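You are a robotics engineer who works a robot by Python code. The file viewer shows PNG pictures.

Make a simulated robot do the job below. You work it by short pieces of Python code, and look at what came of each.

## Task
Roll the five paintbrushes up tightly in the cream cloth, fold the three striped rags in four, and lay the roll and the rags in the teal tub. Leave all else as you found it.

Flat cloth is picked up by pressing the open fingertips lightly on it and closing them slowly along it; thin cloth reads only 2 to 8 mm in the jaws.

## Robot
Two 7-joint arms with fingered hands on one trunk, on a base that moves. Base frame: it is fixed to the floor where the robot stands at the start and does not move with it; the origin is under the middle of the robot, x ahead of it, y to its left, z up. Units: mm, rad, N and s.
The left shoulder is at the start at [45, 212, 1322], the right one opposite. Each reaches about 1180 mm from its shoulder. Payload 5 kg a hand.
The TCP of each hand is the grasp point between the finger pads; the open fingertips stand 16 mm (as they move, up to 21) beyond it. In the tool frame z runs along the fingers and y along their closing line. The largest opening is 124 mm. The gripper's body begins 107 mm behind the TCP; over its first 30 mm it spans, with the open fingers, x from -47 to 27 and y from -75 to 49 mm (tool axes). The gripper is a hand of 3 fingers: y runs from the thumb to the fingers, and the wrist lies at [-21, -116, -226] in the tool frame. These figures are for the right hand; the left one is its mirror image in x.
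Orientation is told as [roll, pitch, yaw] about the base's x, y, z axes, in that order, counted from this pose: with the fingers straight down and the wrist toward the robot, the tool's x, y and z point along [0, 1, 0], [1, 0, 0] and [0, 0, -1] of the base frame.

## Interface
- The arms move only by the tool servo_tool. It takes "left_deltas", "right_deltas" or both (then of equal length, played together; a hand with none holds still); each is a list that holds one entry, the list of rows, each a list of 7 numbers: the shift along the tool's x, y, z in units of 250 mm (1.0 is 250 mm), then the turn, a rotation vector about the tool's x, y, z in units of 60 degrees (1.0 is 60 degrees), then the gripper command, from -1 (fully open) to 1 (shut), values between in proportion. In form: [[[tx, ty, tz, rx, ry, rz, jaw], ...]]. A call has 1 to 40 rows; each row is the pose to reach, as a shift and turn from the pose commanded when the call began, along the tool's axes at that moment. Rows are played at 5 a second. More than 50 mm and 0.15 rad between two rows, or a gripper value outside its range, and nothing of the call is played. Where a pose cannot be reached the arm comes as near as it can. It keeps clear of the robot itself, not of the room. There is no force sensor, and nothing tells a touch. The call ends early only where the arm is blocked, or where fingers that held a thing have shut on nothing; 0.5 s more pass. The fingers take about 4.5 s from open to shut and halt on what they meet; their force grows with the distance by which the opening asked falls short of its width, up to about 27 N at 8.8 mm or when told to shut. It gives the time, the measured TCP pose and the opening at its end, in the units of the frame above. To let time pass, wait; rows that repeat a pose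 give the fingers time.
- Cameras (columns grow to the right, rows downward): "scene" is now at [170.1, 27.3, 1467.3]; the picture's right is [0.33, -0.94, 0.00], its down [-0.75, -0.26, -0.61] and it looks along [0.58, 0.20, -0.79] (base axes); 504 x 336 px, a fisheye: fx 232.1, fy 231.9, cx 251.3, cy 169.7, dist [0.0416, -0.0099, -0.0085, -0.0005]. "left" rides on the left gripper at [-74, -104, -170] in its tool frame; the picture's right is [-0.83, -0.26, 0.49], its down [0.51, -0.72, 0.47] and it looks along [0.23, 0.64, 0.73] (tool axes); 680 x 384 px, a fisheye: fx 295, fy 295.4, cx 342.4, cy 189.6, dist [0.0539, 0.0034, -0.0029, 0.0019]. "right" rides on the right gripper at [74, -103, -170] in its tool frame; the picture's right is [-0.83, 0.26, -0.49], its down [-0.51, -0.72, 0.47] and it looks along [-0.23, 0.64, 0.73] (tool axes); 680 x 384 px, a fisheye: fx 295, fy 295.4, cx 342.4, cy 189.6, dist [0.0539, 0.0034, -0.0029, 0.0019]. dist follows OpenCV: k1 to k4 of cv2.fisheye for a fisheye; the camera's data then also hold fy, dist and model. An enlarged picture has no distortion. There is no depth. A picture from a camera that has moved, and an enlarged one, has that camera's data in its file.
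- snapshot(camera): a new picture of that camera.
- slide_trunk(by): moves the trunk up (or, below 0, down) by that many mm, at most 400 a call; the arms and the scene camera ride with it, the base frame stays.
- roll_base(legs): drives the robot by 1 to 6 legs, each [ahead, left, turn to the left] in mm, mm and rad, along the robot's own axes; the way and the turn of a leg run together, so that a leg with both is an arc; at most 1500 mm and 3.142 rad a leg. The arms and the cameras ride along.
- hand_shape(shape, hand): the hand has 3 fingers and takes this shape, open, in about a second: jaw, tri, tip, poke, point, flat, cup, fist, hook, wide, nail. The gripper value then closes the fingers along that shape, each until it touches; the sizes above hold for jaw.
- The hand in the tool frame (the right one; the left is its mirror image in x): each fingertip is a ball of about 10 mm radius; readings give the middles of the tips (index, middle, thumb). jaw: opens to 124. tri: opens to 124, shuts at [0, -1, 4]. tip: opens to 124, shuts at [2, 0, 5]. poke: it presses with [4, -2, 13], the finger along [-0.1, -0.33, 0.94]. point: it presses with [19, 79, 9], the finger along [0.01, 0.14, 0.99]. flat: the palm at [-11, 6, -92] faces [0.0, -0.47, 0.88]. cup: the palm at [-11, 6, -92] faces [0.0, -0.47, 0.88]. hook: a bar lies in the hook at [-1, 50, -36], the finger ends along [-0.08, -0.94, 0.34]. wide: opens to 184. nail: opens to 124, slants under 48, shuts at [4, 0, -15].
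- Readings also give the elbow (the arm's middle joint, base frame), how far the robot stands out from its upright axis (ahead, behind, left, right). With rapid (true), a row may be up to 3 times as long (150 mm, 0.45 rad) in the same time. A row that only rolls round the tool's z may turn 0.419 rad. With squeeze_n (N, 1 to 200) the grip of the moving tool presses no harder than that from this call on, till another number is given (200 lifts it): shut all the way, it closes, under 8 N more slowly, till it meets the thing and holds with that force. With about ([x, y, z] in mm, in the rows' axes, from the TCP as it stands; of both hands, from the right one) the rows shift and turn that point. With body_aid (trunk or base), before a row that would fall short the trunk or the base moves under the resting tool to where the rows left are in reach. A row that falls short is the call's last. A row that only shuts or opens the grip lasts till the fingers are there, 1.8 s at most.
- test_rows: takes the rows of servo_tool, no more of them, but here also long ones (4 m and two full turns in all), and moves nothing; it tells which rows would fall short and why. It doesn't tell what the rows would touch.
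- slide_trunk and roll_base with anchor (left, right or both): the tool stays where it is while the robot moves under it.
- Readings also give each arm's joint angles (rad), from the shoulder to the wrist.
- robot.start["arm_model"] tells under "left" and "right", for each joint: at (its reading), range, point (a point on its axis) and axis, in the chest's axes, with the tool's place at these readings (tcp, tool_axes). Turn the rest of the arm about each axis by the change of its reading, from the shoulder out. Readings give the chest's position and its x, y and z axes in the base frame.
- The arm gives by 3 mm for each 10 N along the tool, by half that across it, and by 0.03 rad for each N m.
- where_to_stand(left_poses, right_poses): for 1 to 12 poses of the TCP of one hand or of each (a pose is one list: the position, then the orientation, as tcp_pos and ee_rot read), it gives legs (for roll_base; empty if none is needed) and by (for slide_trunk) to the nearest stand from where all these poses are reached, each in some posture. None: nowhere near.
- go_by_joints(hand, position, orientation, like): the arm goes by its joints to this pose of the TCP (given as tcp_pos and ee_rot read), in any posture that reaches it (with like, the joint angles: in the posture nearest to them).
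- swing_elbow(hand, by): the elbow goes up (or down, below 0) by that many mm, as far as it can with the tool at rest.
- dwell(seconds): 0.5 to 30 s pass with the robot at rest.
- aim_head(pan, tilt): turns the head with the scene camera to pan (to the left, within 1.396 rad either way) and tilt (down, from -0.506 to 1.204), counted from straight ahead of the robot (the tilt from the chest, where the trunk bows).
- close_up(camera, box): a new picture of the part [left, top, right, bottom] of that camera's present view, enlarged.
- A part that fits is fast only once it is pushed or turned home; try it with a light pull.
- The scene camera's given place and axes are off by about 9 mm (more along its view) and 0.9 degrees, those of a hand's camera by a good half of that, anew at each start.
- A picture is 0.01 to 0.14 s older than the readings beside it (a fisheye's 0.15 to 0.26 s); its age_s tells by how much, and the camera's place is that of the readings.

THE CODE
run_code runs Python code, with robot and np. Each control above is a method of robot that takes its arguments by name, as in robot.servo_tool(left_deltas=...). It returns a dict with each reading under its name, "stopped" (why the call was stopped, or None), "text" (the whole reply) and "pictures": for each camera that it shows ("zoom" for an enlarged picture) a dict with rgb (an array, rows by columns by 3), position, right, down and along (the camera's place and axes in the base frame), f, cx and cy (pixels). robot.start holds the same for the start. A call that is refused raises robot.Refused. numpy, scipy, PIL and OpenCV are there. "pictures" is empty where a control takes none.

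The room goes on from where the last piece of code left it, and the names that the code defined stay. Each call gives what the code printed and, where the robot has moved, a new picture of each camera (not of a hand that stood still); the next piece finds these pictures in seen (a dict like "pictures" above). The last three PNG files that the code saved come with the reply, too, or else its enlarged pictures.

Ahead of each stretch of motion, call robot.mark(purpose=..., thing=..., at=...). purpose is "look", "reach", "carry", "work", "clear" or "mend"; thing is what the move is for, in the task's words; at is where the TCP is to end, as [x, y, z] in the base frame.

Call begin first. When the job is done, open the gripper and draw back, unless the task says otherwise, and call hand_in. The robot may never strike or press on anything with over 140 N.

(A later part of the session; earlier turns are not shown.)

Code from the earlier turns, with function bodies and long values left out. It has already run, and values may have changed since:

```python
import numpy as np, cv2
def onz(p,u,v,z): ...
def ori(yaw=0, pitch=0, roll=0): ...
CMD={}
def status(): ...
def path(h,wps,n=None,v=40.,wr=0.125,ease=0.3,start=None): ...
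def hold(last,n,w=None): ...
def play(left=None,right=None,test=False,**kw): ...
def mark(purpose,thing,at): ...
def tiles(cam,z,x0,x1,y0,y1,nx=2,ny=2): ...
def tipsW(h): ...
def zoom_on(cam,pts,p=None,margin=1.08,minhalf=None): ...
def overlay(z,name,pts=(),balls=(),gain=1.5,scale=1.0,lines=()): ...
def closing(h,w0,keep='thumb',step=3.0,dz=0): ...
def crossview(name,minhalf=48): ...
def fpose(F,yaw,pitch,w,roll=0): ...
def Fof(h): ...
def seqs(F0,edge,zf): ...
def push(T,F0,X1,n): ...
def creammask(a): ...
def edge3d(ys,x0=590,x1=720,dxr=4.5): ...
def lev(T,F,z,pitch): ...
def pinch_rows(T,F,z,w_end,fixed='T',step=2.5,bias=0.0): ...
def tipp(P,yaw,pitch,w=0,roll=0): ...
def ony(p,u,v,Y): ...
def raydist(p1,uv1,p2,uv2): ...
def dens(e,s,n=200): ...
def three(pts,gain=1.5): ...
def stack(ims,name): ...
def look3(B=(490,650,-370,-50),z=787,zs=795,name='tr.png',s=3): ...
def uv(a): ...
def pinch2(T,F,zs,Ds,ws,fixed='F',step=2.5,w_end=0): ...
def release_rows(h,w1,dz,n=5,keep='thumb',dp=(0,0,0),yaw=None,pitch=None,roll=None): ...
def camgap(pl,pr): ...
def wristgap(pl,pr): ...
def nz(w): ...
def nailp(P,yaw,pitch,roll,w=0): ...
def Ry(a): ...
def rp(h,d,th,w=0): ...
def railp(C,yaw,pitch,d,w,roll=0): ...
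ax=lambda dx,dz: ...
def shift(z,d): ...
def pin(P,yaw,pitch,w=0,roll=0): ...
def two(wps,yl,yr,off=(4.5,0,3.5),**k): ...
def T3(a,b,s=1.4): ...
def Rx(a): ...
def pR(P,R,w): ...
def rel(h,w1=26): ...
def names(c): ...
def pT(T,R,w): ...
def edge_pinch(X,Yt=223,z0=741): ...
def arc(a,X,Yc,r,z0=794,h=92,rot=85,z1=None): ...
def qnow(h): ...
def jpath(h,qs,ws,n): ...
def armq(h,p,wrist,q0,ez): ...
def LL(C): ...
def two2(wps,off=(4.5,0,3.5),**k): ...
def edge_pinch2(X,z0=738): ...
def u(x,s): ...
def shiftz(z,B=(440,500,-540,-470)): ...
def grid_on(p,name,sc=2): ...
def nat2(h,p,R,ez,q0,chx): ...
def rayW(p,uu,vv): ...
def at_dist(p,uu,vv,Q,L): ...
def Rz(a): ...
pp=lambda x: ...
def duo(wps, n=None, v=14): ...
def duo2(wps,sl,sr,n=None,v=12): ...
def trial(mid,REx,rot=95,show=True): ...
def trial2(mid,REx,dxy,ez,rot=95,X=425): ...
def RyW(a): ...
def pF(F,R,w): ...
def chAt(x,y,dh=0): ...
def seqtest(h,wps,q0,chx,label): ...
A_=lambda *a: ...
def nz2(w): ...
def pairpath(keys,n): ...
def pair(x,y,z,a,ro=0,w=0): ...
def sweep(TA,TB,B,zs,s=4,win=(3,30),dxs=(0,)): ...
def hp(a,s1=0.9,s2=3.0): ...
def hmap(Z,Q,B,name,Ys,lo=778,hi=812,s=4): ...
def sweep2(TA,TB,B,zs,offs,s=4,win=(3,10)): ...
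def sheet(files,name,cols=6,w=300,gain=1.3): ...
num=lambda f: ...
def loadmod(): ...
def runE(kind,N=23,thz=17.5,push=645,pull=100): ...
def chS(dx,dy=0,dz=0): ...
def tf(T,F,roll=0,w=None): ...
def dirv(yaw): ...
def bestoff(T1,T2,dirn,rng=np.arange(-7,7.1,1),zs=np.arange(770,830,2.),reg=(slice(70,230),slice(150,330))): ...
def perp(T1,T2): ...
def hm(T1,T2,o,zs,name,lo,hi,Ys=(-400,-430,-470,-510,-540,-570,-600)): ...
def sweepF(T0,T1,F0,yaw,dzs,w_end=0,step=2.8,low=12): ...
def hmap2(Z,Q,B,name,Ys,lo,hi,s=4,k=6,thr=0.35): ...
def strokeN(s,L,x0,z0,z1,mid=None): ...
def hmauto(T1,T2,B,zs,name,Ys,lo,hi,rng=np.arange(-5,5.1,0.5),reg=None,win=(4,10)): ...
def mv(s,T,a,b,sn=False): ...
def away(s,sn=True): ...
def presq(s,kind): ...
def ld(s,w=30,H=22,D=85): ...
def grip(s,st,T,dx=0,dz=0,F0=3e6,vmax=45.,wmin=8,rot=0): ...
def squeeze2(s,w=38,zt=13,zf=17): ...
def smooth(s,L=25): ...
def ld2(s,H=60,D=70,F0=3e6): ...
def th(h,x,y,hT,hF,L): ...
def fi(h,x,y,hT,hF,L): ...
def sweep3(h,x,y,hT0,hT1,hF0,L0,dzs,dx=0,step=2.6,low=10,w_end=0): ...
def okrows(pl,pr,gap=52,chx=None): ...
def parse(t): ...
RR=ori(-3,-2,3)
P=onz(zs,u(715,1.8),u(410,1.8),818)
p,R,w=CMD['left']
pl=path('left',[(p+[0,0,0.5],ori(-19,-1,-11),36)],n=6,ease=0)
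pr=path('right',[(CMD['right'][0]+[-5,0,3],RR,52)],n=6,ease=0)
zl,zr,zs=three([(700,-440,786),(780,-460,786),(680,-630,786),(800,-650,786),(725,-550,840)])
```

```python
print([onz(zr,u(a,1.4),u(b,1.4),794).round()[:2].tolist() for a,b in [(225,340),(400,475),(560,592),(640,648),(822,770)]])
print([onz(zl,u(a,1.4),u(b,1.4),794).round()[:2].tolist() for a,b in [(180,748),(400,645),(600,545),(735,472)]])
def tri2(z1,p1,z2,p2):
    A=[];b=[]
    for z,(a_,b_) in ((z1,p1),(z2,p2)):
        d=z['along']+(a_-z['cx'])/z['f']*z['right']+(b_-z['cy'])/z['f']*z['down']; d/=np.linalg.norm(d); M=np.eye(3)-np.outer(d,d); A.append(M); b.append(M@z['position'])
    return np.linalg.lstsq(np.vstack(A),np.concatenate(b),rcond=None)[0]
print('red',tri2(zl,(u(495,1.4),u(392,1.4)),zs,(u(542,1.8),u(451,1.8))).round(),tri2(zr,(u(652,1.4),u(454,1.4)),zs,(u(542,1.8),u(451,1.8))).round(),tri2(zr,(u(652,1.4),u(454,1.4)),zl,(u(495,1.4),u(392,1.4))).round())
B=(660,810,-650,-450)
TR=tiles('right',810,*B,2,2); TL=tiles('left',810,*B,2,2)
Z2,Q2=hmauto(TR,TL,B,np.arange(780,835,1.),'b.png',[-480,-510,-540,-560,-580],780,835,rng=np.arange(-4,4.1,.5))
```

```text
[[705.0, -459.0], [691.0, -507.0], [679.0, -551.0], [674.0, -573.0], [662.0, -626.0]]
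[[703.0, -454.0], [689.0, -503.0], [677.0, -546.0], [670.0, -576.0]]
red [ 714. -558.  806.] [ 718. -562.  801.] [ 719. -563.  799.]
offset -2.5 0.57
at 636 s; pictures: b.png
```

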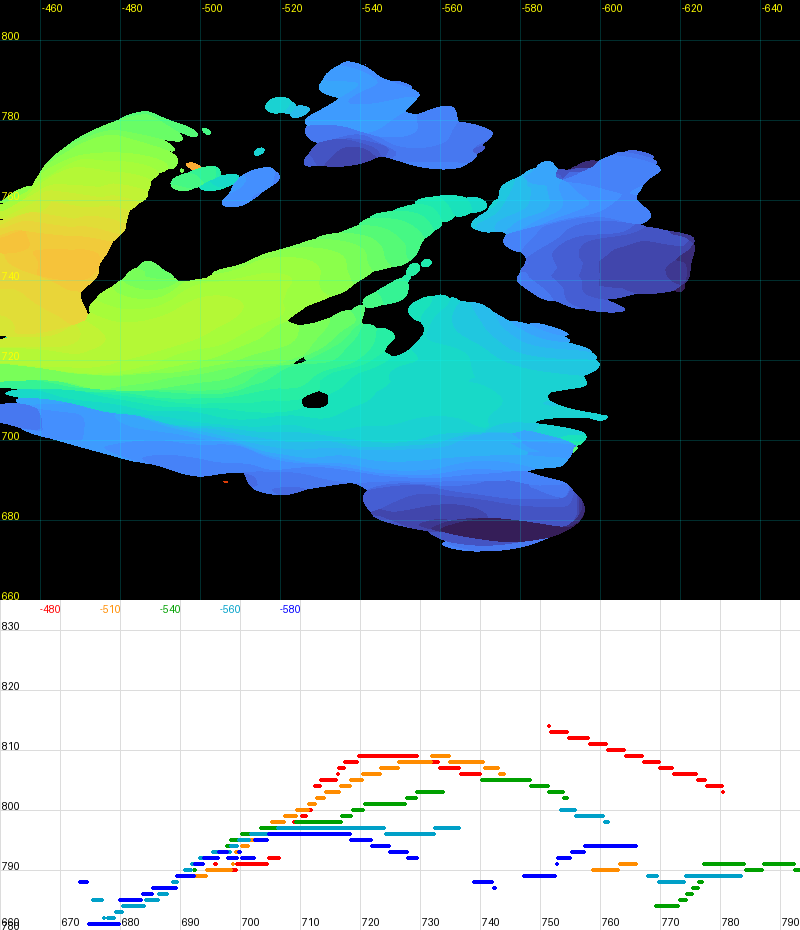

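```python
NW=[10,28,40,50,55,60,64,72]; ND=[30,49,60,69,76,81,85,94]; NZ=[-15,-15,-15,-13.5,-9,-6,-2.5,4]
def ntf(h,c,yaw,roll,xT,zT,xF,zF):
    """nail pose: tips at xT, xF along the yaw direction from c (x,y), heights zT, zF (absolute)"""
    D=np.hypot(xF-xT,zF-zT); w=float(np.interp(D,ND,NW)); R=ori(yaw,np.degrees(np.arctan2(zT-zF,xF-xT)),roll)
    M=np.array([*(np.array(c)+dirv(yaw)[:2]*(xT+xF)/2),(zT+zF)/2]); sx=3 if h=='right' else -3
    return [M-R@np.array([sx,0,np.interp(w,NW,NZ)]),R,w]
def nseq(h,c,yaw,roll,keys):
    out=[]
    for (n,*b),(_,*a) in zip(keys[1:],keys[:-1]):
        for k in range(1,n+1): out.append(ntf(h,c,yaw,roll,*(np.array(a)+(np.array(b)-np.array(a))*k/n)))
    return out
c=(700,-576)
keys=[(0,-22,824,50,827),(3,-44,818,40,830),(3,-45,799.5,39,816),(5,-28,803.5,38,813),(3,-27,802,38,801)]
pr=path('right',[ntf('right',c,-5,4,*keys[0][1:])],n=2)+nseq('right',c,-5,4,keys)
pl=path('left',[(CMD['left'][0]+[0,0,-1.5],ori(-20,-1,-11),30)],n=5); pl+=hold(pl[-1],len(pr)-len(pl))
print([(p.round().tolist(),round(w)) for p,R,w in pr])
if okrows(pl,pr,gap=49):
    mark('reach','roll of paintbrushes',pr[-1][0]); play(pl,pr)
status(); print(tipsW('left').round(),tipsW('right').round())
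zl,zr,zs=three([(700,-440,786),(780,-460,786),(660,-630,786),(790,-650,786),(725,-550,840)])
```

```text
[([716.0, -579.0, 810.0], 52), ([714.0, -579.0, 814.0], 52), ([709.0, -579.0, 816.0], 55), ([704.0, -579.0, 818.0], 60), ([698.0, -579.0, 821.0], 64), ([698.0, -579.0, 816.0], 64), ([698.0, -579.0, 811.0], 64), ([697.0, -579.0, 806.0], 65), ([699.0, -579.0, 802.0], 61), ([701.0, -579.0, 800.0], 57), ([703.0, -579.0, 798.0], 54), ([705.0, -579.0, 796.0], 51), ([707.0, -579.0, 794.0], 47), ([706.0, -579.0, 792.0], 47), ([706.0, -579.0, 789.0], 46), ([705.0, -578.0, 787.0], 46)]
left err 0.0 margin [1.21, 0.34, 0.96, 1.16, 2.18, 0.96, 1.62] elbowY 78.0 wristY -351.0 max dw 1.4
right err 0.3 margin [1.92, 1.1, 2.47, 0.84, 2.04, 0.73, 2.98] elbowY -535.0 wristY -605.0 max dw 4.3
camgap 56
left W [ 730.7 -450.4  781.6] ypr [-20.   -1.  -10.7] w 28.9 | cmd-meas [ 0.1 -0.4 -0.6] [-0.3  0.1 -0. ] elbow [ 552.   79. 1064.] q [1.76, -0.06, -1.6, 1.19, 0.69, -1.04, 1.36]
right W [ 706.  -577.7  786.2] ypr [-5.3  0.6  4.4] w 48.4 | cmd-meas [-0.9 -0.8  1. ] [-0.4  0.3  0.3] elbow [ 169. -532.  893.] q [0.92, 0.71, -0.09, 1.55, 0.81, -1.27, 0.0]
t 639.9 stopped None trunk [-409.0, 154.0]
[[ 752. -460.  797.]
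 [ 734. -427.  835.]
 [ 706. -440.  798.]] [[ 742. -579.  800.]
 [ 702. -594.  841.]
 [ 672. -573.  802.]]
at 641 s; pictures: scene, right, left, a.png, b.png, c.png
```

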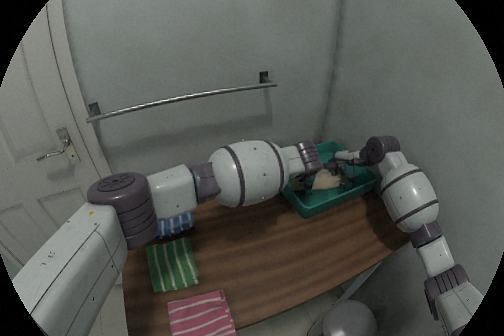

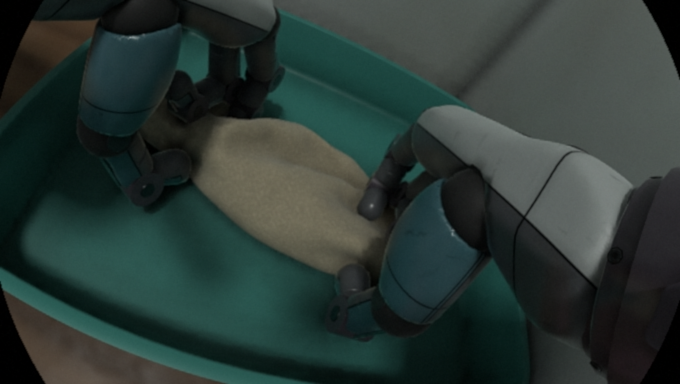

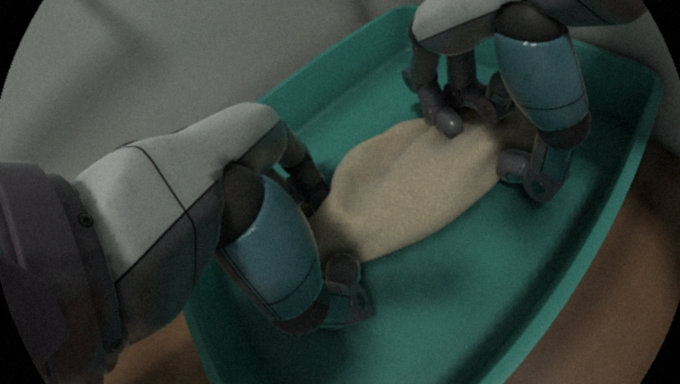

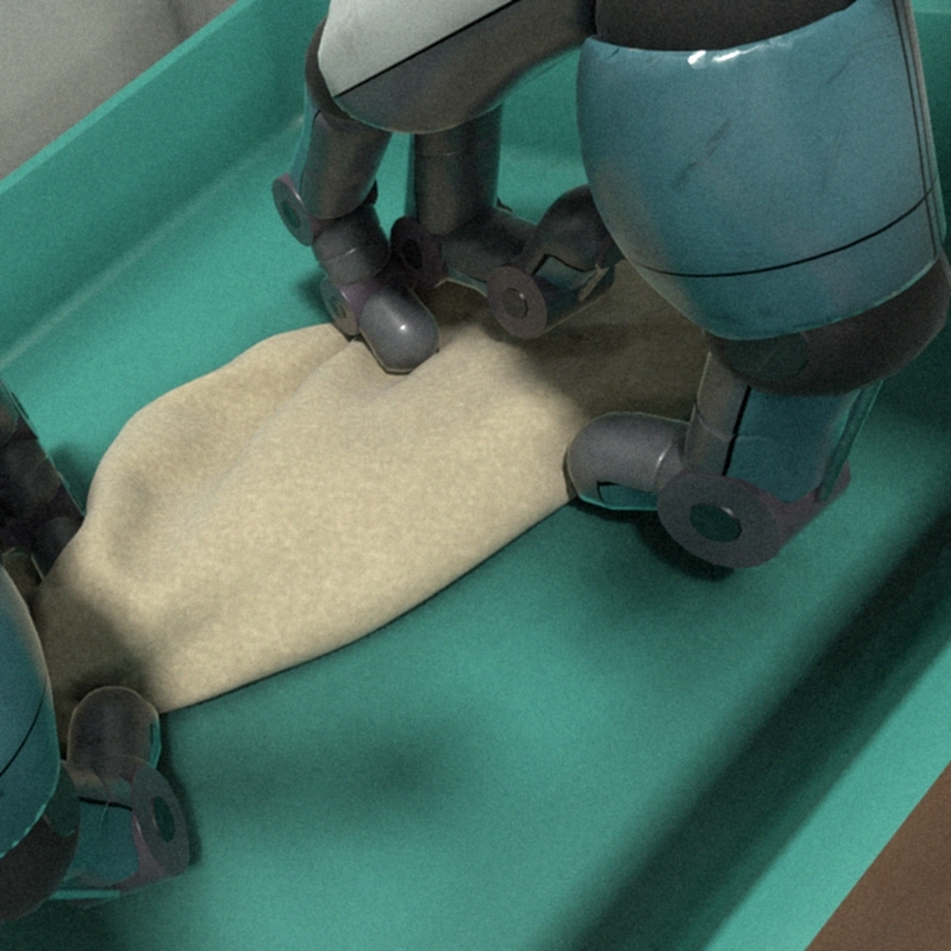

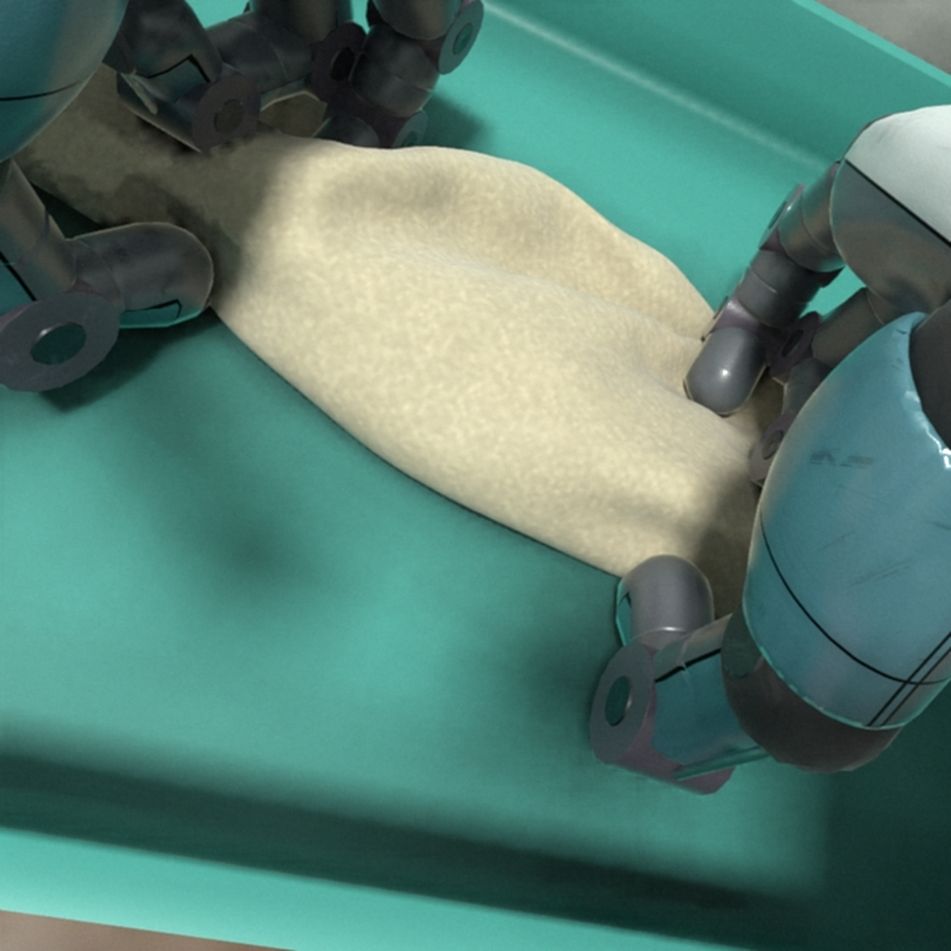

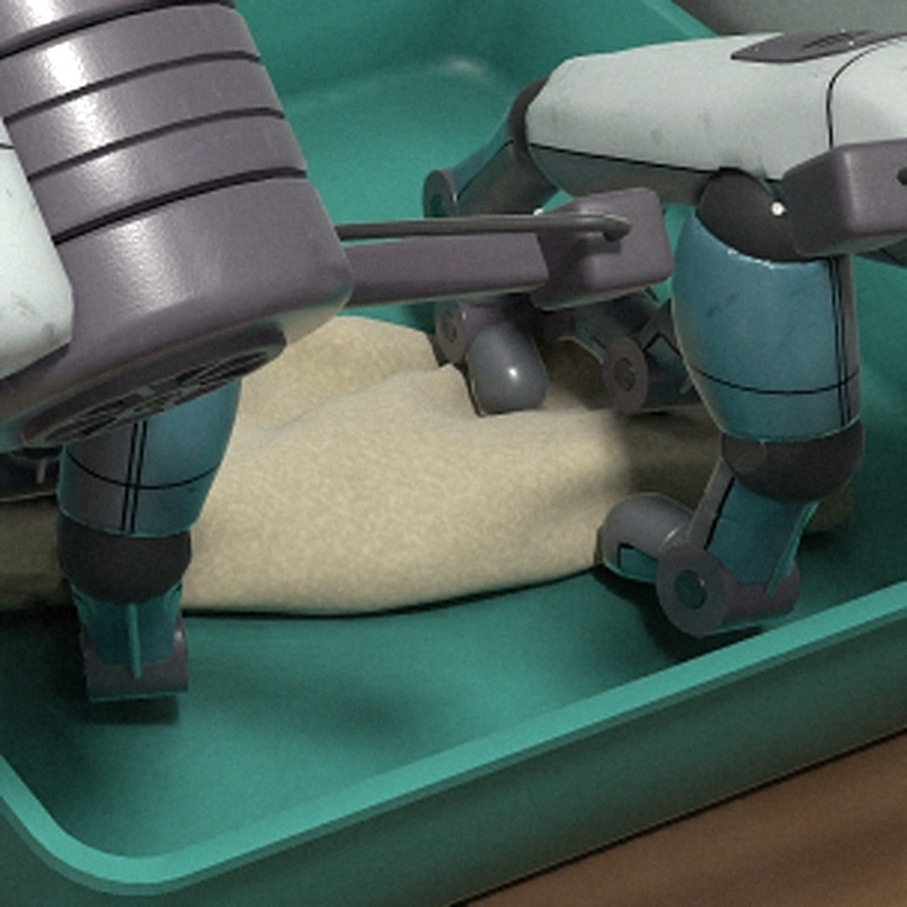

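```python
keys=[(0,-27,802,38,801),(5,-12,800.5,36.5,799.5),(2,-9.5,800,34,799.3)]
pr=nseq('right',c,-5,4,keys); pl=path('left',[(CMD['left'][0],CMD['left'][1],25)],n=len(pr))
print([(p.round().tolist(),round(w)) for p,R,w in pr])
pl2=path('left',[(np.array([673,-447,pl[-1][0][2]]),ori(-17,0,-11),25)],n=9,start=pl[-1])
pr2=path('right',[(np.array([662,-577,pr[-1][0][2]]),ori(-1,0,5),pr[-1][2])],n=9,start=pr[-1])
if okrows(pl+pl2,pr+pr2,gap=49):
    mark('carry','roll of paintbrushes',pr2[-1][0]); play(pl+pl2,pr+pr2,squeeze_n=6)
status(); print(tipsW('left').round(),tipsW('right').round())
zl,zr,zs=three([(640,-400,786),(760,-420,786),(630,-630,786),(760,-650,786),(680,-550,840)])
```

```text
[([706.0, -579.0, 786.0], 42), ([708.0, -579.0, 786.0], 38), ([709.0, -579.0, 785.0], 35), ([710.0, -579.0, 785.0], 31), ([712.0, -579.0, 785.0], 28), ([712.0, -579.0, 785.0], 25), ([712.0, -579.0, 784.0], 23)]
left err 0.1 margin [1.21, 0.34, 0.95, 1.16, 2.18, 0.84, 1.49] elbowY 79.0 wristY -352.0 max dw 0.8
right err 0.1 margin [1.96, 1.1, 2.46, 0.88, 1.96, 0.73, 2.94] elbowY -544.0 wristY -616.0 max dw 3.7
camgap 56
left W [ 730.7 -450.4  781.6] ypr [-20.   -1.  -10.7] w 28.9 | cmd-meas [ 0.1 -0.4 -0.6] [-0.3  0.1 -0. ] elbow [ 552.   79. 1064.] q [1.76, -0.06, -1.6, 1.19, 0.69, -1.04, 1.36]
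right W [ 706.  -577.7  786.2] ypr [-5.3  0.6  4.4] w 48.4 | cmd-meas [-0.9 -0.8  1. ] [-0.4  0.3  0.3] elbow [ 169. -532.  893.] q [0.92, 0.71, -0.09, 1.55, 0.81, -1.27, 0.0]
t 639.9 stopped None trunk [-409.0, 154.0]
[[ 752. -460.  797.]
 [ 734. -427.  835.]
 [ 706. -440.  798.]] [[ 742. -579.  800.]
 [ 702. -594.  841.]
 [ 672. -573.  802.]]
at 641 s; pictures: a.png, b.png, c.png
```

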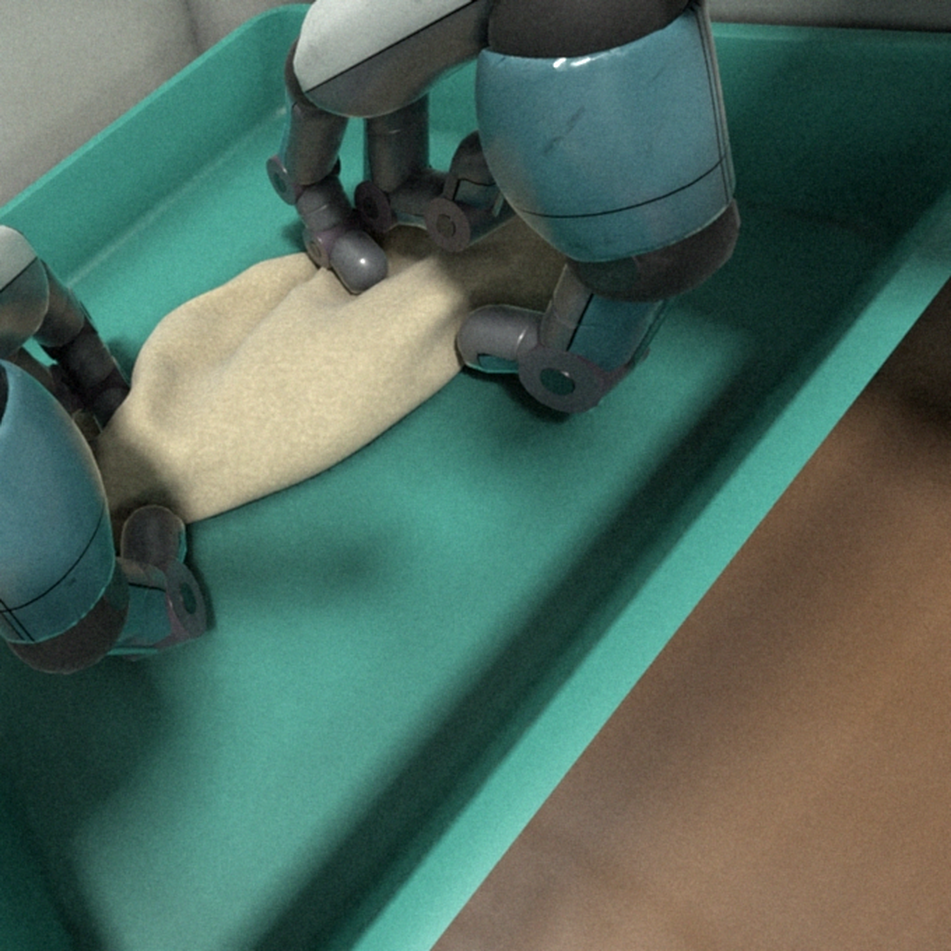

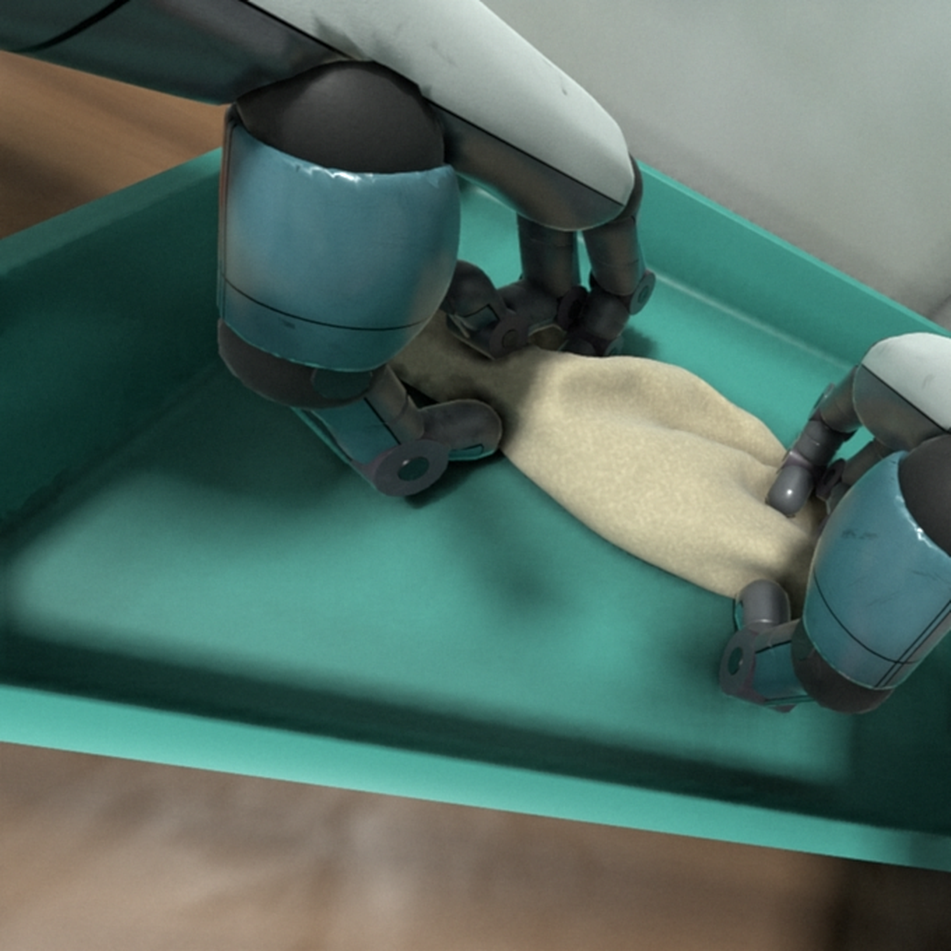

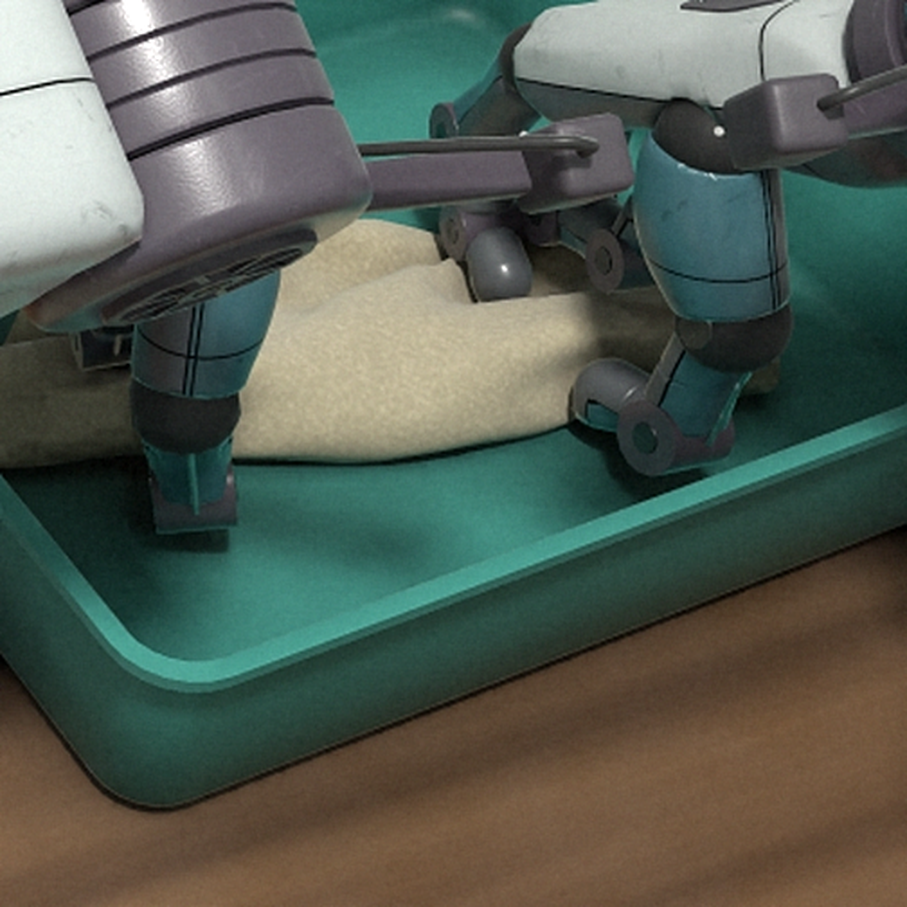

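```python
keys=[(0,-27,802,38,801),(2,-22,799.5,37.5,799.5),(4,-12,798.8,36.5,798.8),(2,-9.5,798.5,34,798.5)]
pr=nseq('right',c,-5,4,keys); pl=path('left',[(CMD['left'][0],CMD['left'][1],26)],n=len(pr))
if okrows(pl,pr,gap=49):
    mark('reach','roll of paintbrushes',pr[-1][0]); play(pl,pr,squeeze_n=6)
status(); print(tipsW('left').round(),tipsW('right').round())
zl,zr,zs=three([(700,-440,786),(780,-460,786),(660,-630,786),(790,-650,786),(725,-550,840)])
```

```text
left err 0.0 margin [1.21, 0.34, 0.96, 1.16, 2.18, 0.97, 1.64] elbowY 79.0 wristY -350.0 max dw 0.6
right err 0.2 margin [2.04, 1.1, 2.47, 0.97, 2.06, 0.74, 2.99] elbowY -532.0 wristY -606.0 max dw 3.1
camgap 56
left W [ 730.3 -450.2  782.3] ypr [-19.9  -1.  -10.8] w 28.9 | cmd-meas [ 0.4 -0.6 -1.3] [-0.2  0.1 -0.1] elbow [ 552.   79. 1064.] q [1.76, -0.06, -1.6, 1.19, 0.68, -1.04, 1.36]
right W [ 711.5 -578.7  785.7] ypr [-5.3  0.   4.2] w 32.2 | cmd-meas [ 0.5 -0.3 -2.4] [-0.2  0.   0.3] elbow [ 173. -530.  892.] q [0.93, 0.7, -0.1, 1.53, 0.8, -1.25, -0.0]
t 643.2 stopped None trunk [-409.0, 154.0]
[[ 753. -460.  798.]
 [ 734. -424.  848.]
 [ 707. -441.  798.]] [[ 738. -578.  801.]
 [ 707. -595.  856.]
 [ 685. -575.  802.]]
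at 643 s; pictures: scene, right, a.png, b.png, c.png
```

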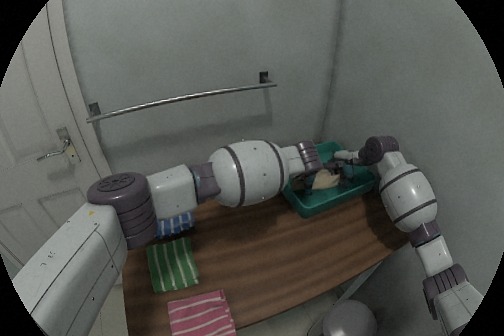

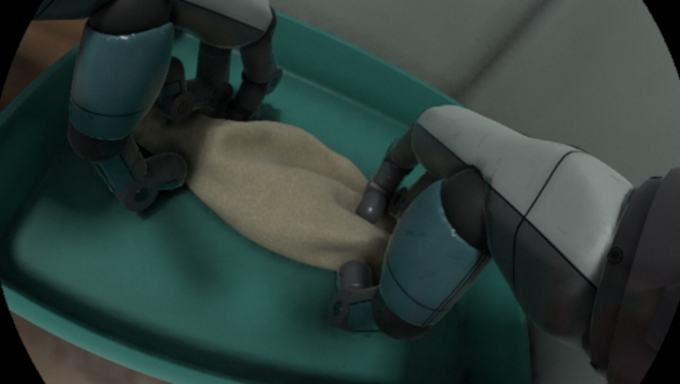

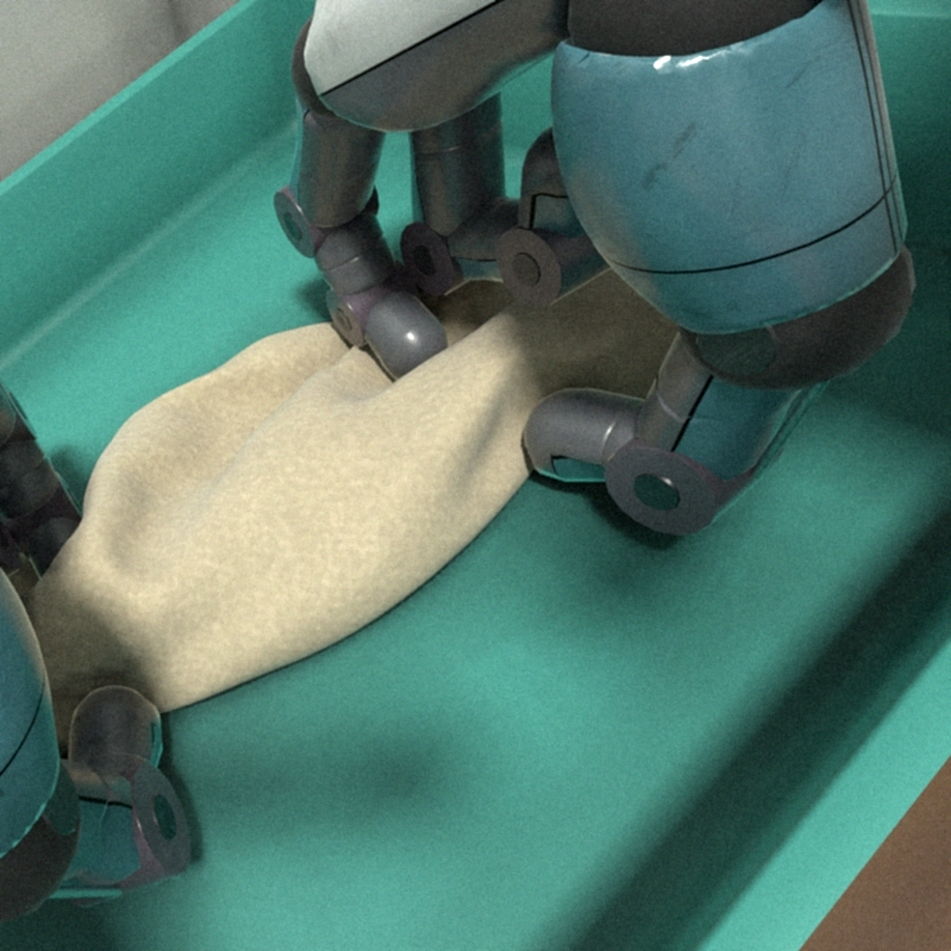

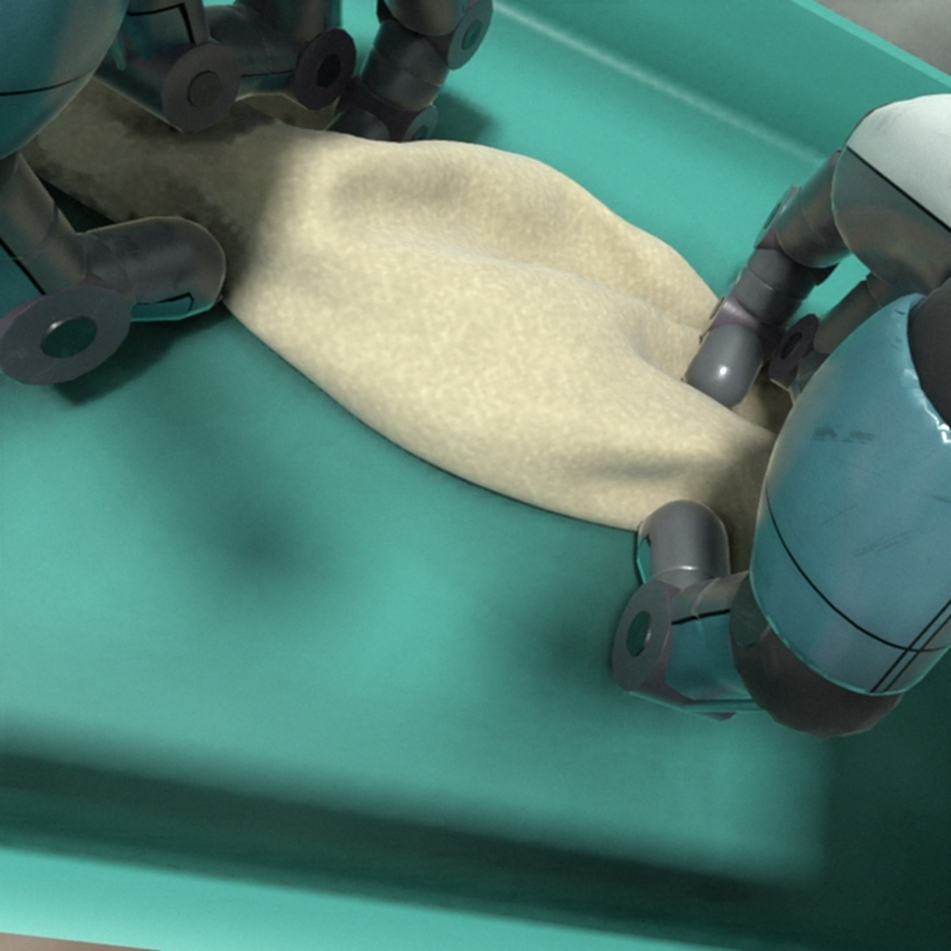

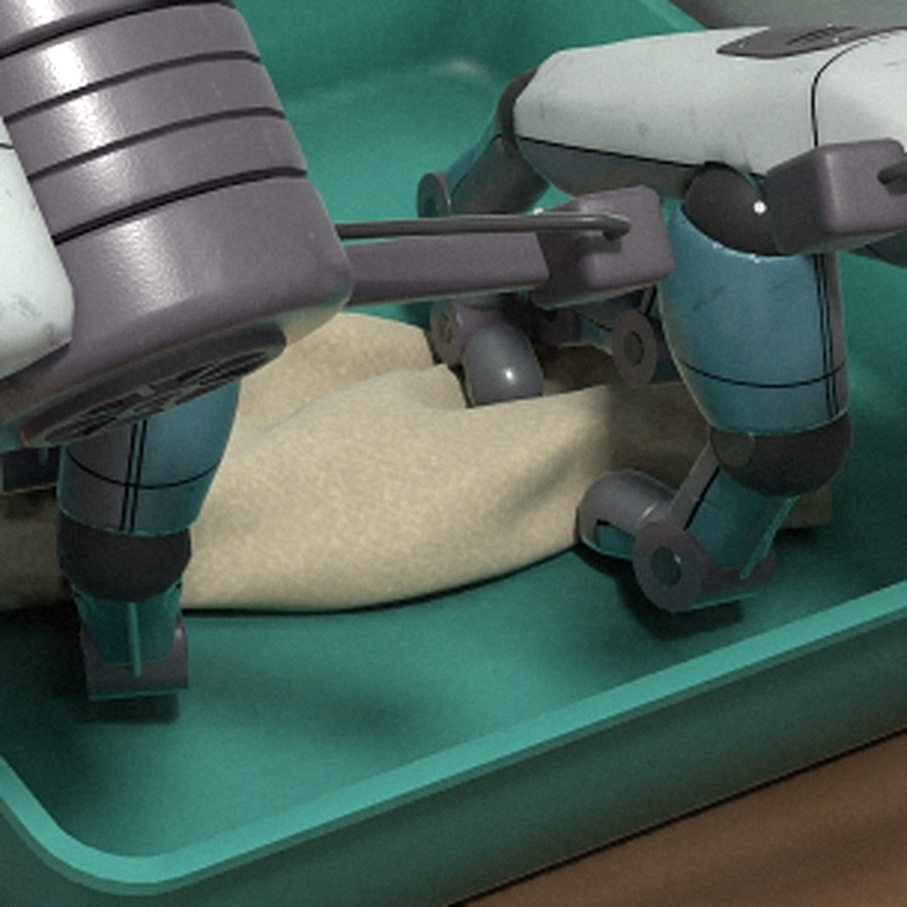

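```python
pl=path('left',[(CMD['left'][0]+[-2,0,1.5],CMD['left'][1],25),(np.array([673,-445,782.6]),ori(-18,0,-11),25)],n=10)
pr=path('right',[(CMD['right'][0]+[-2,0,2.5],CMD['right'][1],24),(np.array([662,-575,785.8]),ori(-3,0,4.3),24)],n=10)
if okrows(pl,pr,gap=49):
    mark('carry','roll of paintbrushes',pr[-1][0]); play(pl,pr,squeeze_n=6)
status(); print(tipsW('left').round(),tipsW('right').round())
zl,zr,zs=three([(640,-400,786),(760,-420,786),(630,-630,786),(760,-650,786),(680,-550,840)])
```

```text
left err 0.1 margin [1.21, 0.34, 0.95, 1.16, 2.18, 0.85, 1.51] elbowY 80.0 wristY -351.0 max dw 1.0
right err 0.1 margin [1.95, 1.1, 2.47, 0.86, 2.0, 0.75, 2.99] elbowY -542.0 wristY -607.0 max dw 0.9
camgap 56
left W [ 672.7 -444.5  783. ] ypr [-17.9   0.  -11. ] w 28.6 | cmd-meas [ 0.3 -0.5 -0.4] [ 0.  -0.  -0.1] elbow [ 553.   90. 1055.] q [1.74, -0.03, -1.61, 1.35, 0.63, -1.16, 1.5]
right W [ 662.4 -573.6  786.3] ypr [-3.2 -0.1  4.4] w 31.5 | cmd-meas [-0.4 -1.4 -0.5] [-0.1  0.1  0.2] elbow [ 123. -540.  886.] q [0.8, 0.74, -0.02, 1.66, 0.86, -1.26, -0.01]
t 645.7 stopped None trunk [-409.0, 154.0]
[[ 696. -453.  798.]
 [ 678. -418.  850.]
 [ 648. -438.  800.]] [[ 689. -572.  802.]
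 [ 659. -591.  856.]
 [ 636. -570.  802.]]
at 646 s; pictures: scene, right, left, a.png, b.png, c.png
```

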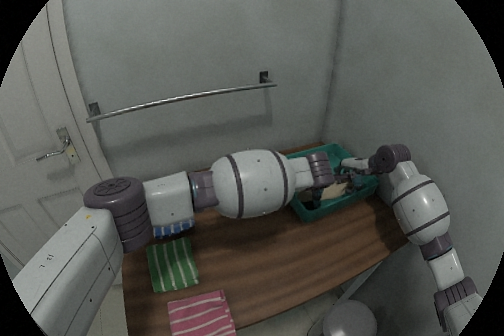

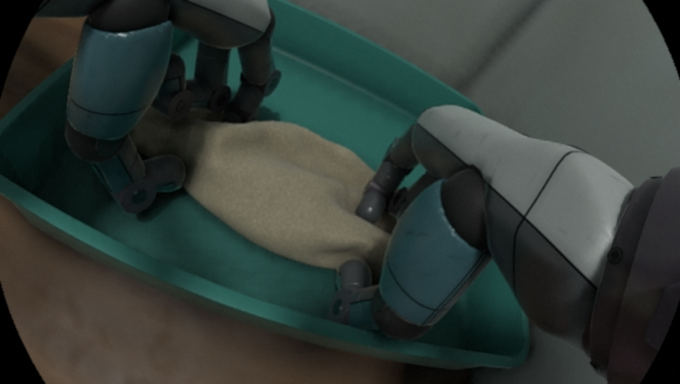

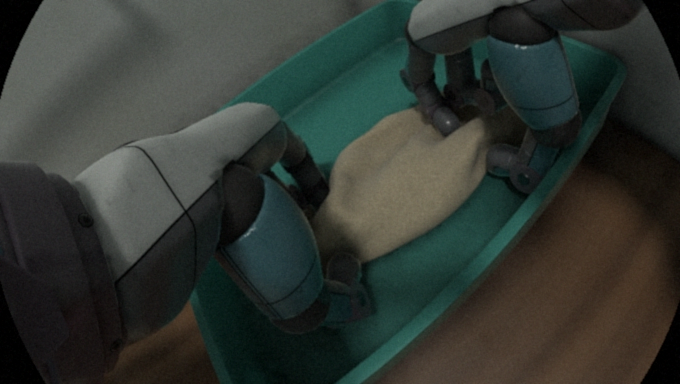

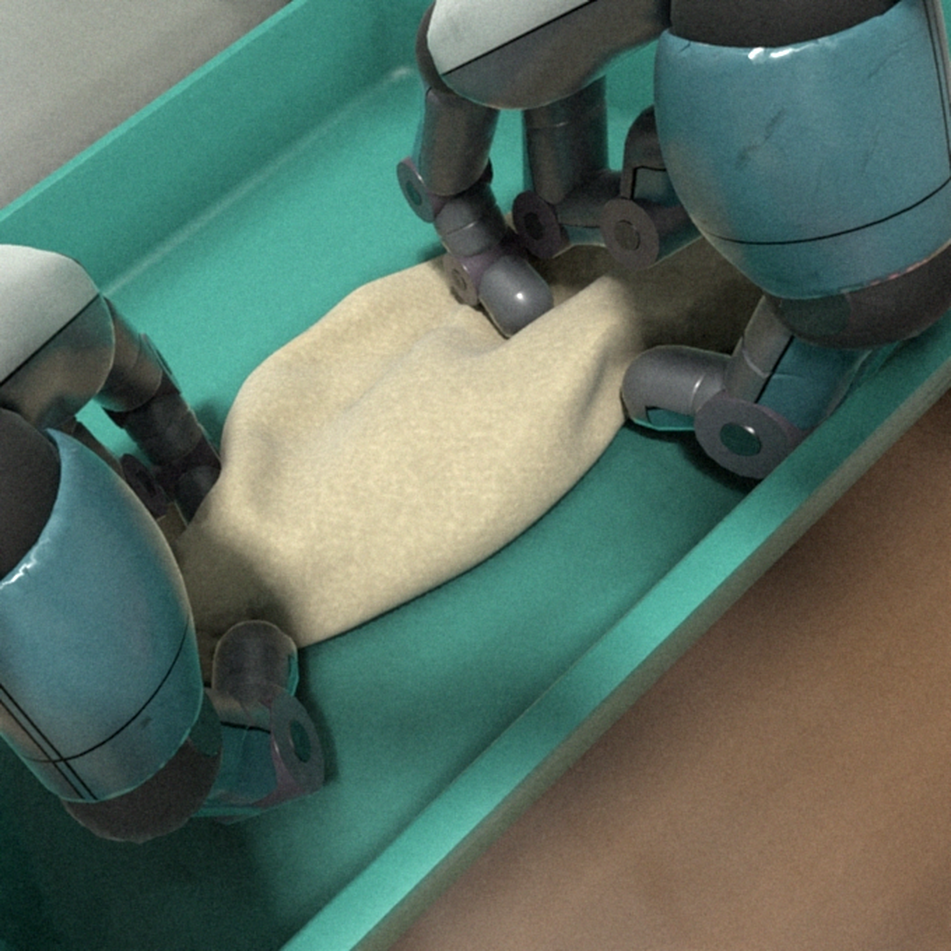

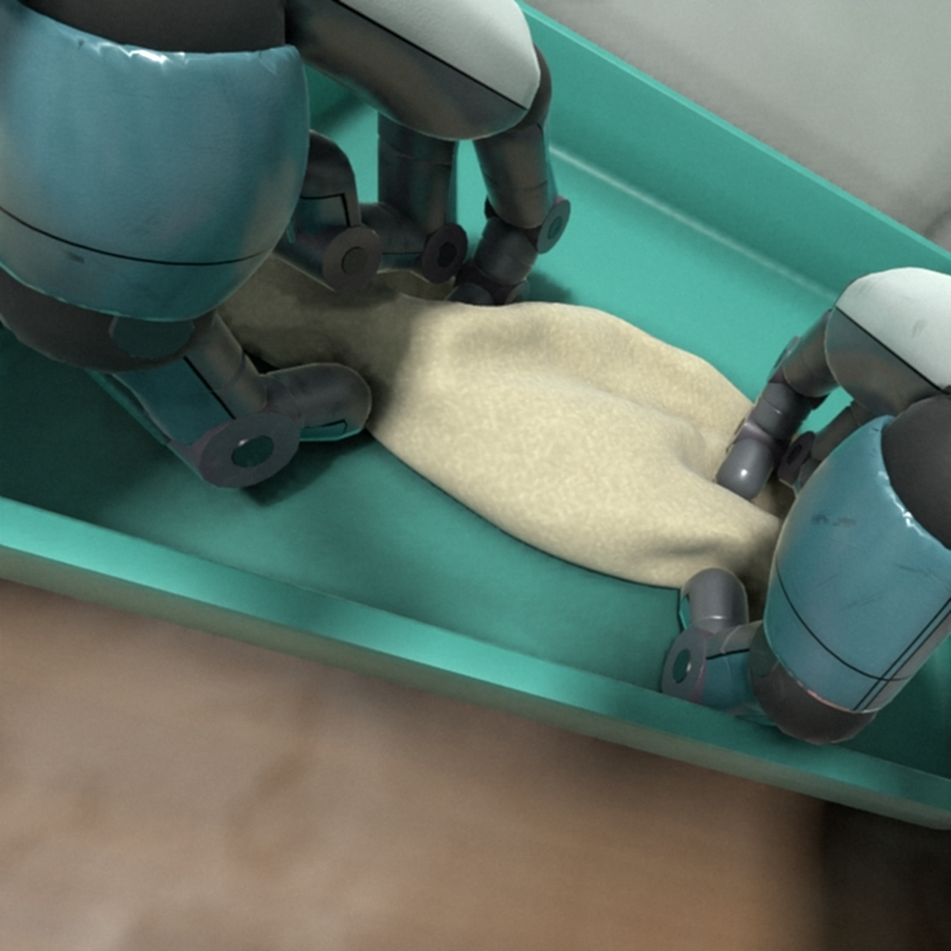

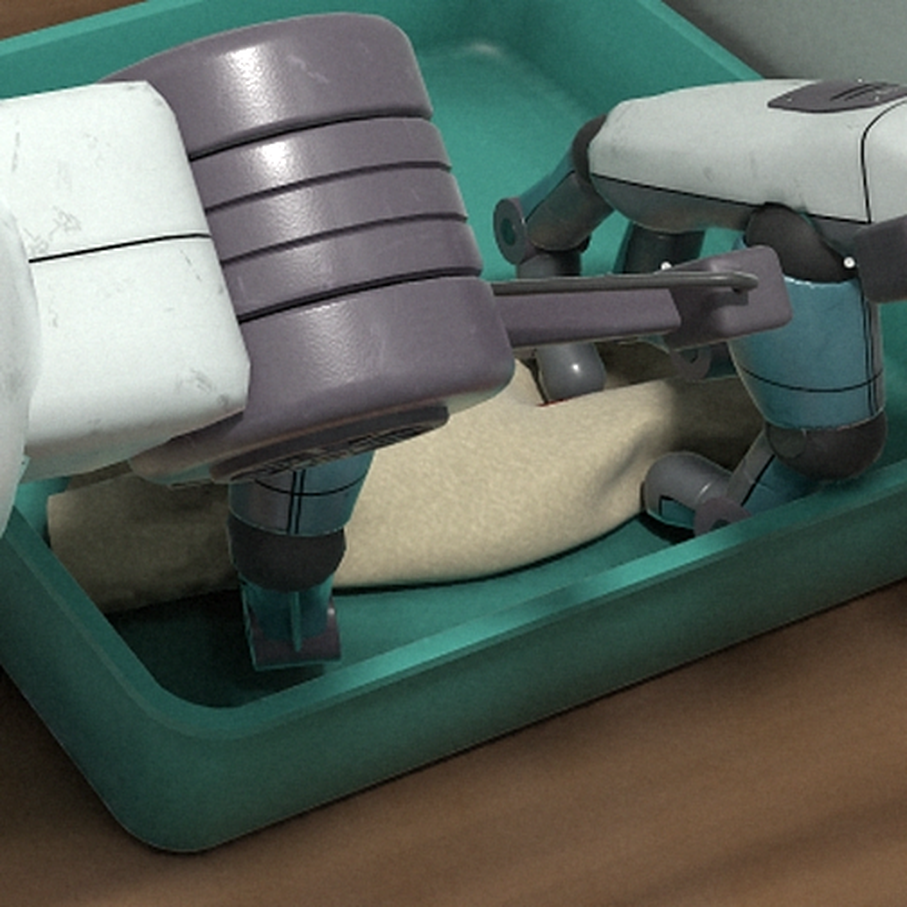

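```python
def npose(P,yaw,pitch,roll,w,h): 
    R=ori(yaw,pitch,roll); return (np.asarray(P,float)-R@np.array([0,0,-15.]),R,w)
PL0=CMD['left'][0]+CMD['left'][1]@np.array([0,0,-15.]); PR0=CMD['right'][0]+CMD['right'][1]@np.array([0,0,-15.])
steps=[((6,0,14),3),((26,0,32),7),((80,0,34),10)]
pl=path('left',[npose(PL0+d,-18,pt,-11,24,'left') for d,pt in steps],n=15)
pr=path('right',[npose(PR0+d,-3,pt,4.3,24,'right') for d,pt in steps],n=15)
if okrows(pl,pr,gap=49):
    mark('work','cream cloth',pr[-1][0]); play(pl,pr,squeeze_n=6)
status(); print(tipsW('left').round(),tipsW('right').round())
zl,zr,zs=three([(660,-400,786),(790,-420,786),(650,-630,786),(790,-650,786),(750,-550,860)])
```

```text
left err 0.2 margin [1.17, 0.3, 0.96, 1.0, 1.92, 0.83, 1.52] elbowY 57.0 wristY -360.0 max dw 0.4
right err 0.3 margin [1.82, 1.08, 2.35, 0.86, 2.0, 0.55, 2.97] elbowY -548.0 wristY -609.0 max dw 0.0
camgap 50
STOPPED stopped in row 11 (left hand): the held thing left the tool; the commanded pose is now the measured one time: 648.2
left_tcp_pos: [952.0, 433.8, 816.9]
left_ee_rot: [-0.187, 0.147, 1.529]
left_grip_width: 24.4
left_shape: nail
left_fingertips: [[-3.6, 23.1, -13.5], [12.6, -5.1, -58.1], [-2.9, -22.6, -17.4]]
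left_joint angles: [1.803, -0.073, -1.538, 1.161, 0.894, -1.155, 1.269]
left_elbow: [501.1, 137.1, 1086.0]
right_tcp_pos: [1081.3, 458.1, 818.3]
right_ee_rot: [0.075, 0.15, 1.785]
right_grip_width: 24.3
right_shape: nail
right_fingertips: [[4.7, 21.9, -14.2], [-12.5, -4.3, -57.9], [3.0, -22.5, -17.5]]
right_joint angles: [1.058, 0.714, -0.166, 1.48, 0.836, -1.449, -0.005]
right_elbow: [1183.0, -32.0, 921.0]
left joints allow a turn about the tool's z of: [1.745, -1.047]
right joints allow a
left W [ 721.8 -443.6  816.9] ypr [-18.    8.4 -10.7] w 24.4 | cmd-meas [0. 0. 0.] [0. 0. 0.] elbow [ 557.   70. 1086.] q [1.8, -0.07, -1.54, 1.16, 0.89, -1.16, 1.27]
right W [ 710.4 -574.7  818.3] ypr [-3.3  8.6  4.3] w 24.3 | cmd-meas [0. 0. 0.] [0. 0. 0.] elbow [ 211. -541.  921.] q [1.06, 0.71, -0.17, 1.48, 0.84, -1.45, -0.01]
t 648.2 stopped stopped in row 11 (left hand): the held thing left the tool; the commanded pose is now the measured one trunk [-409.0, 155.0]
[[ 745. -452.  827.]
 [ 732. -422.  872.]
 [ 703. -437.  838.]] [[ 734. -572.  829.]
 [ 714. -592.  875.]
 [ 691. -572.  839.]]
at 648 s; pictures: scene, right, left, a.png, b.png, c.png
```

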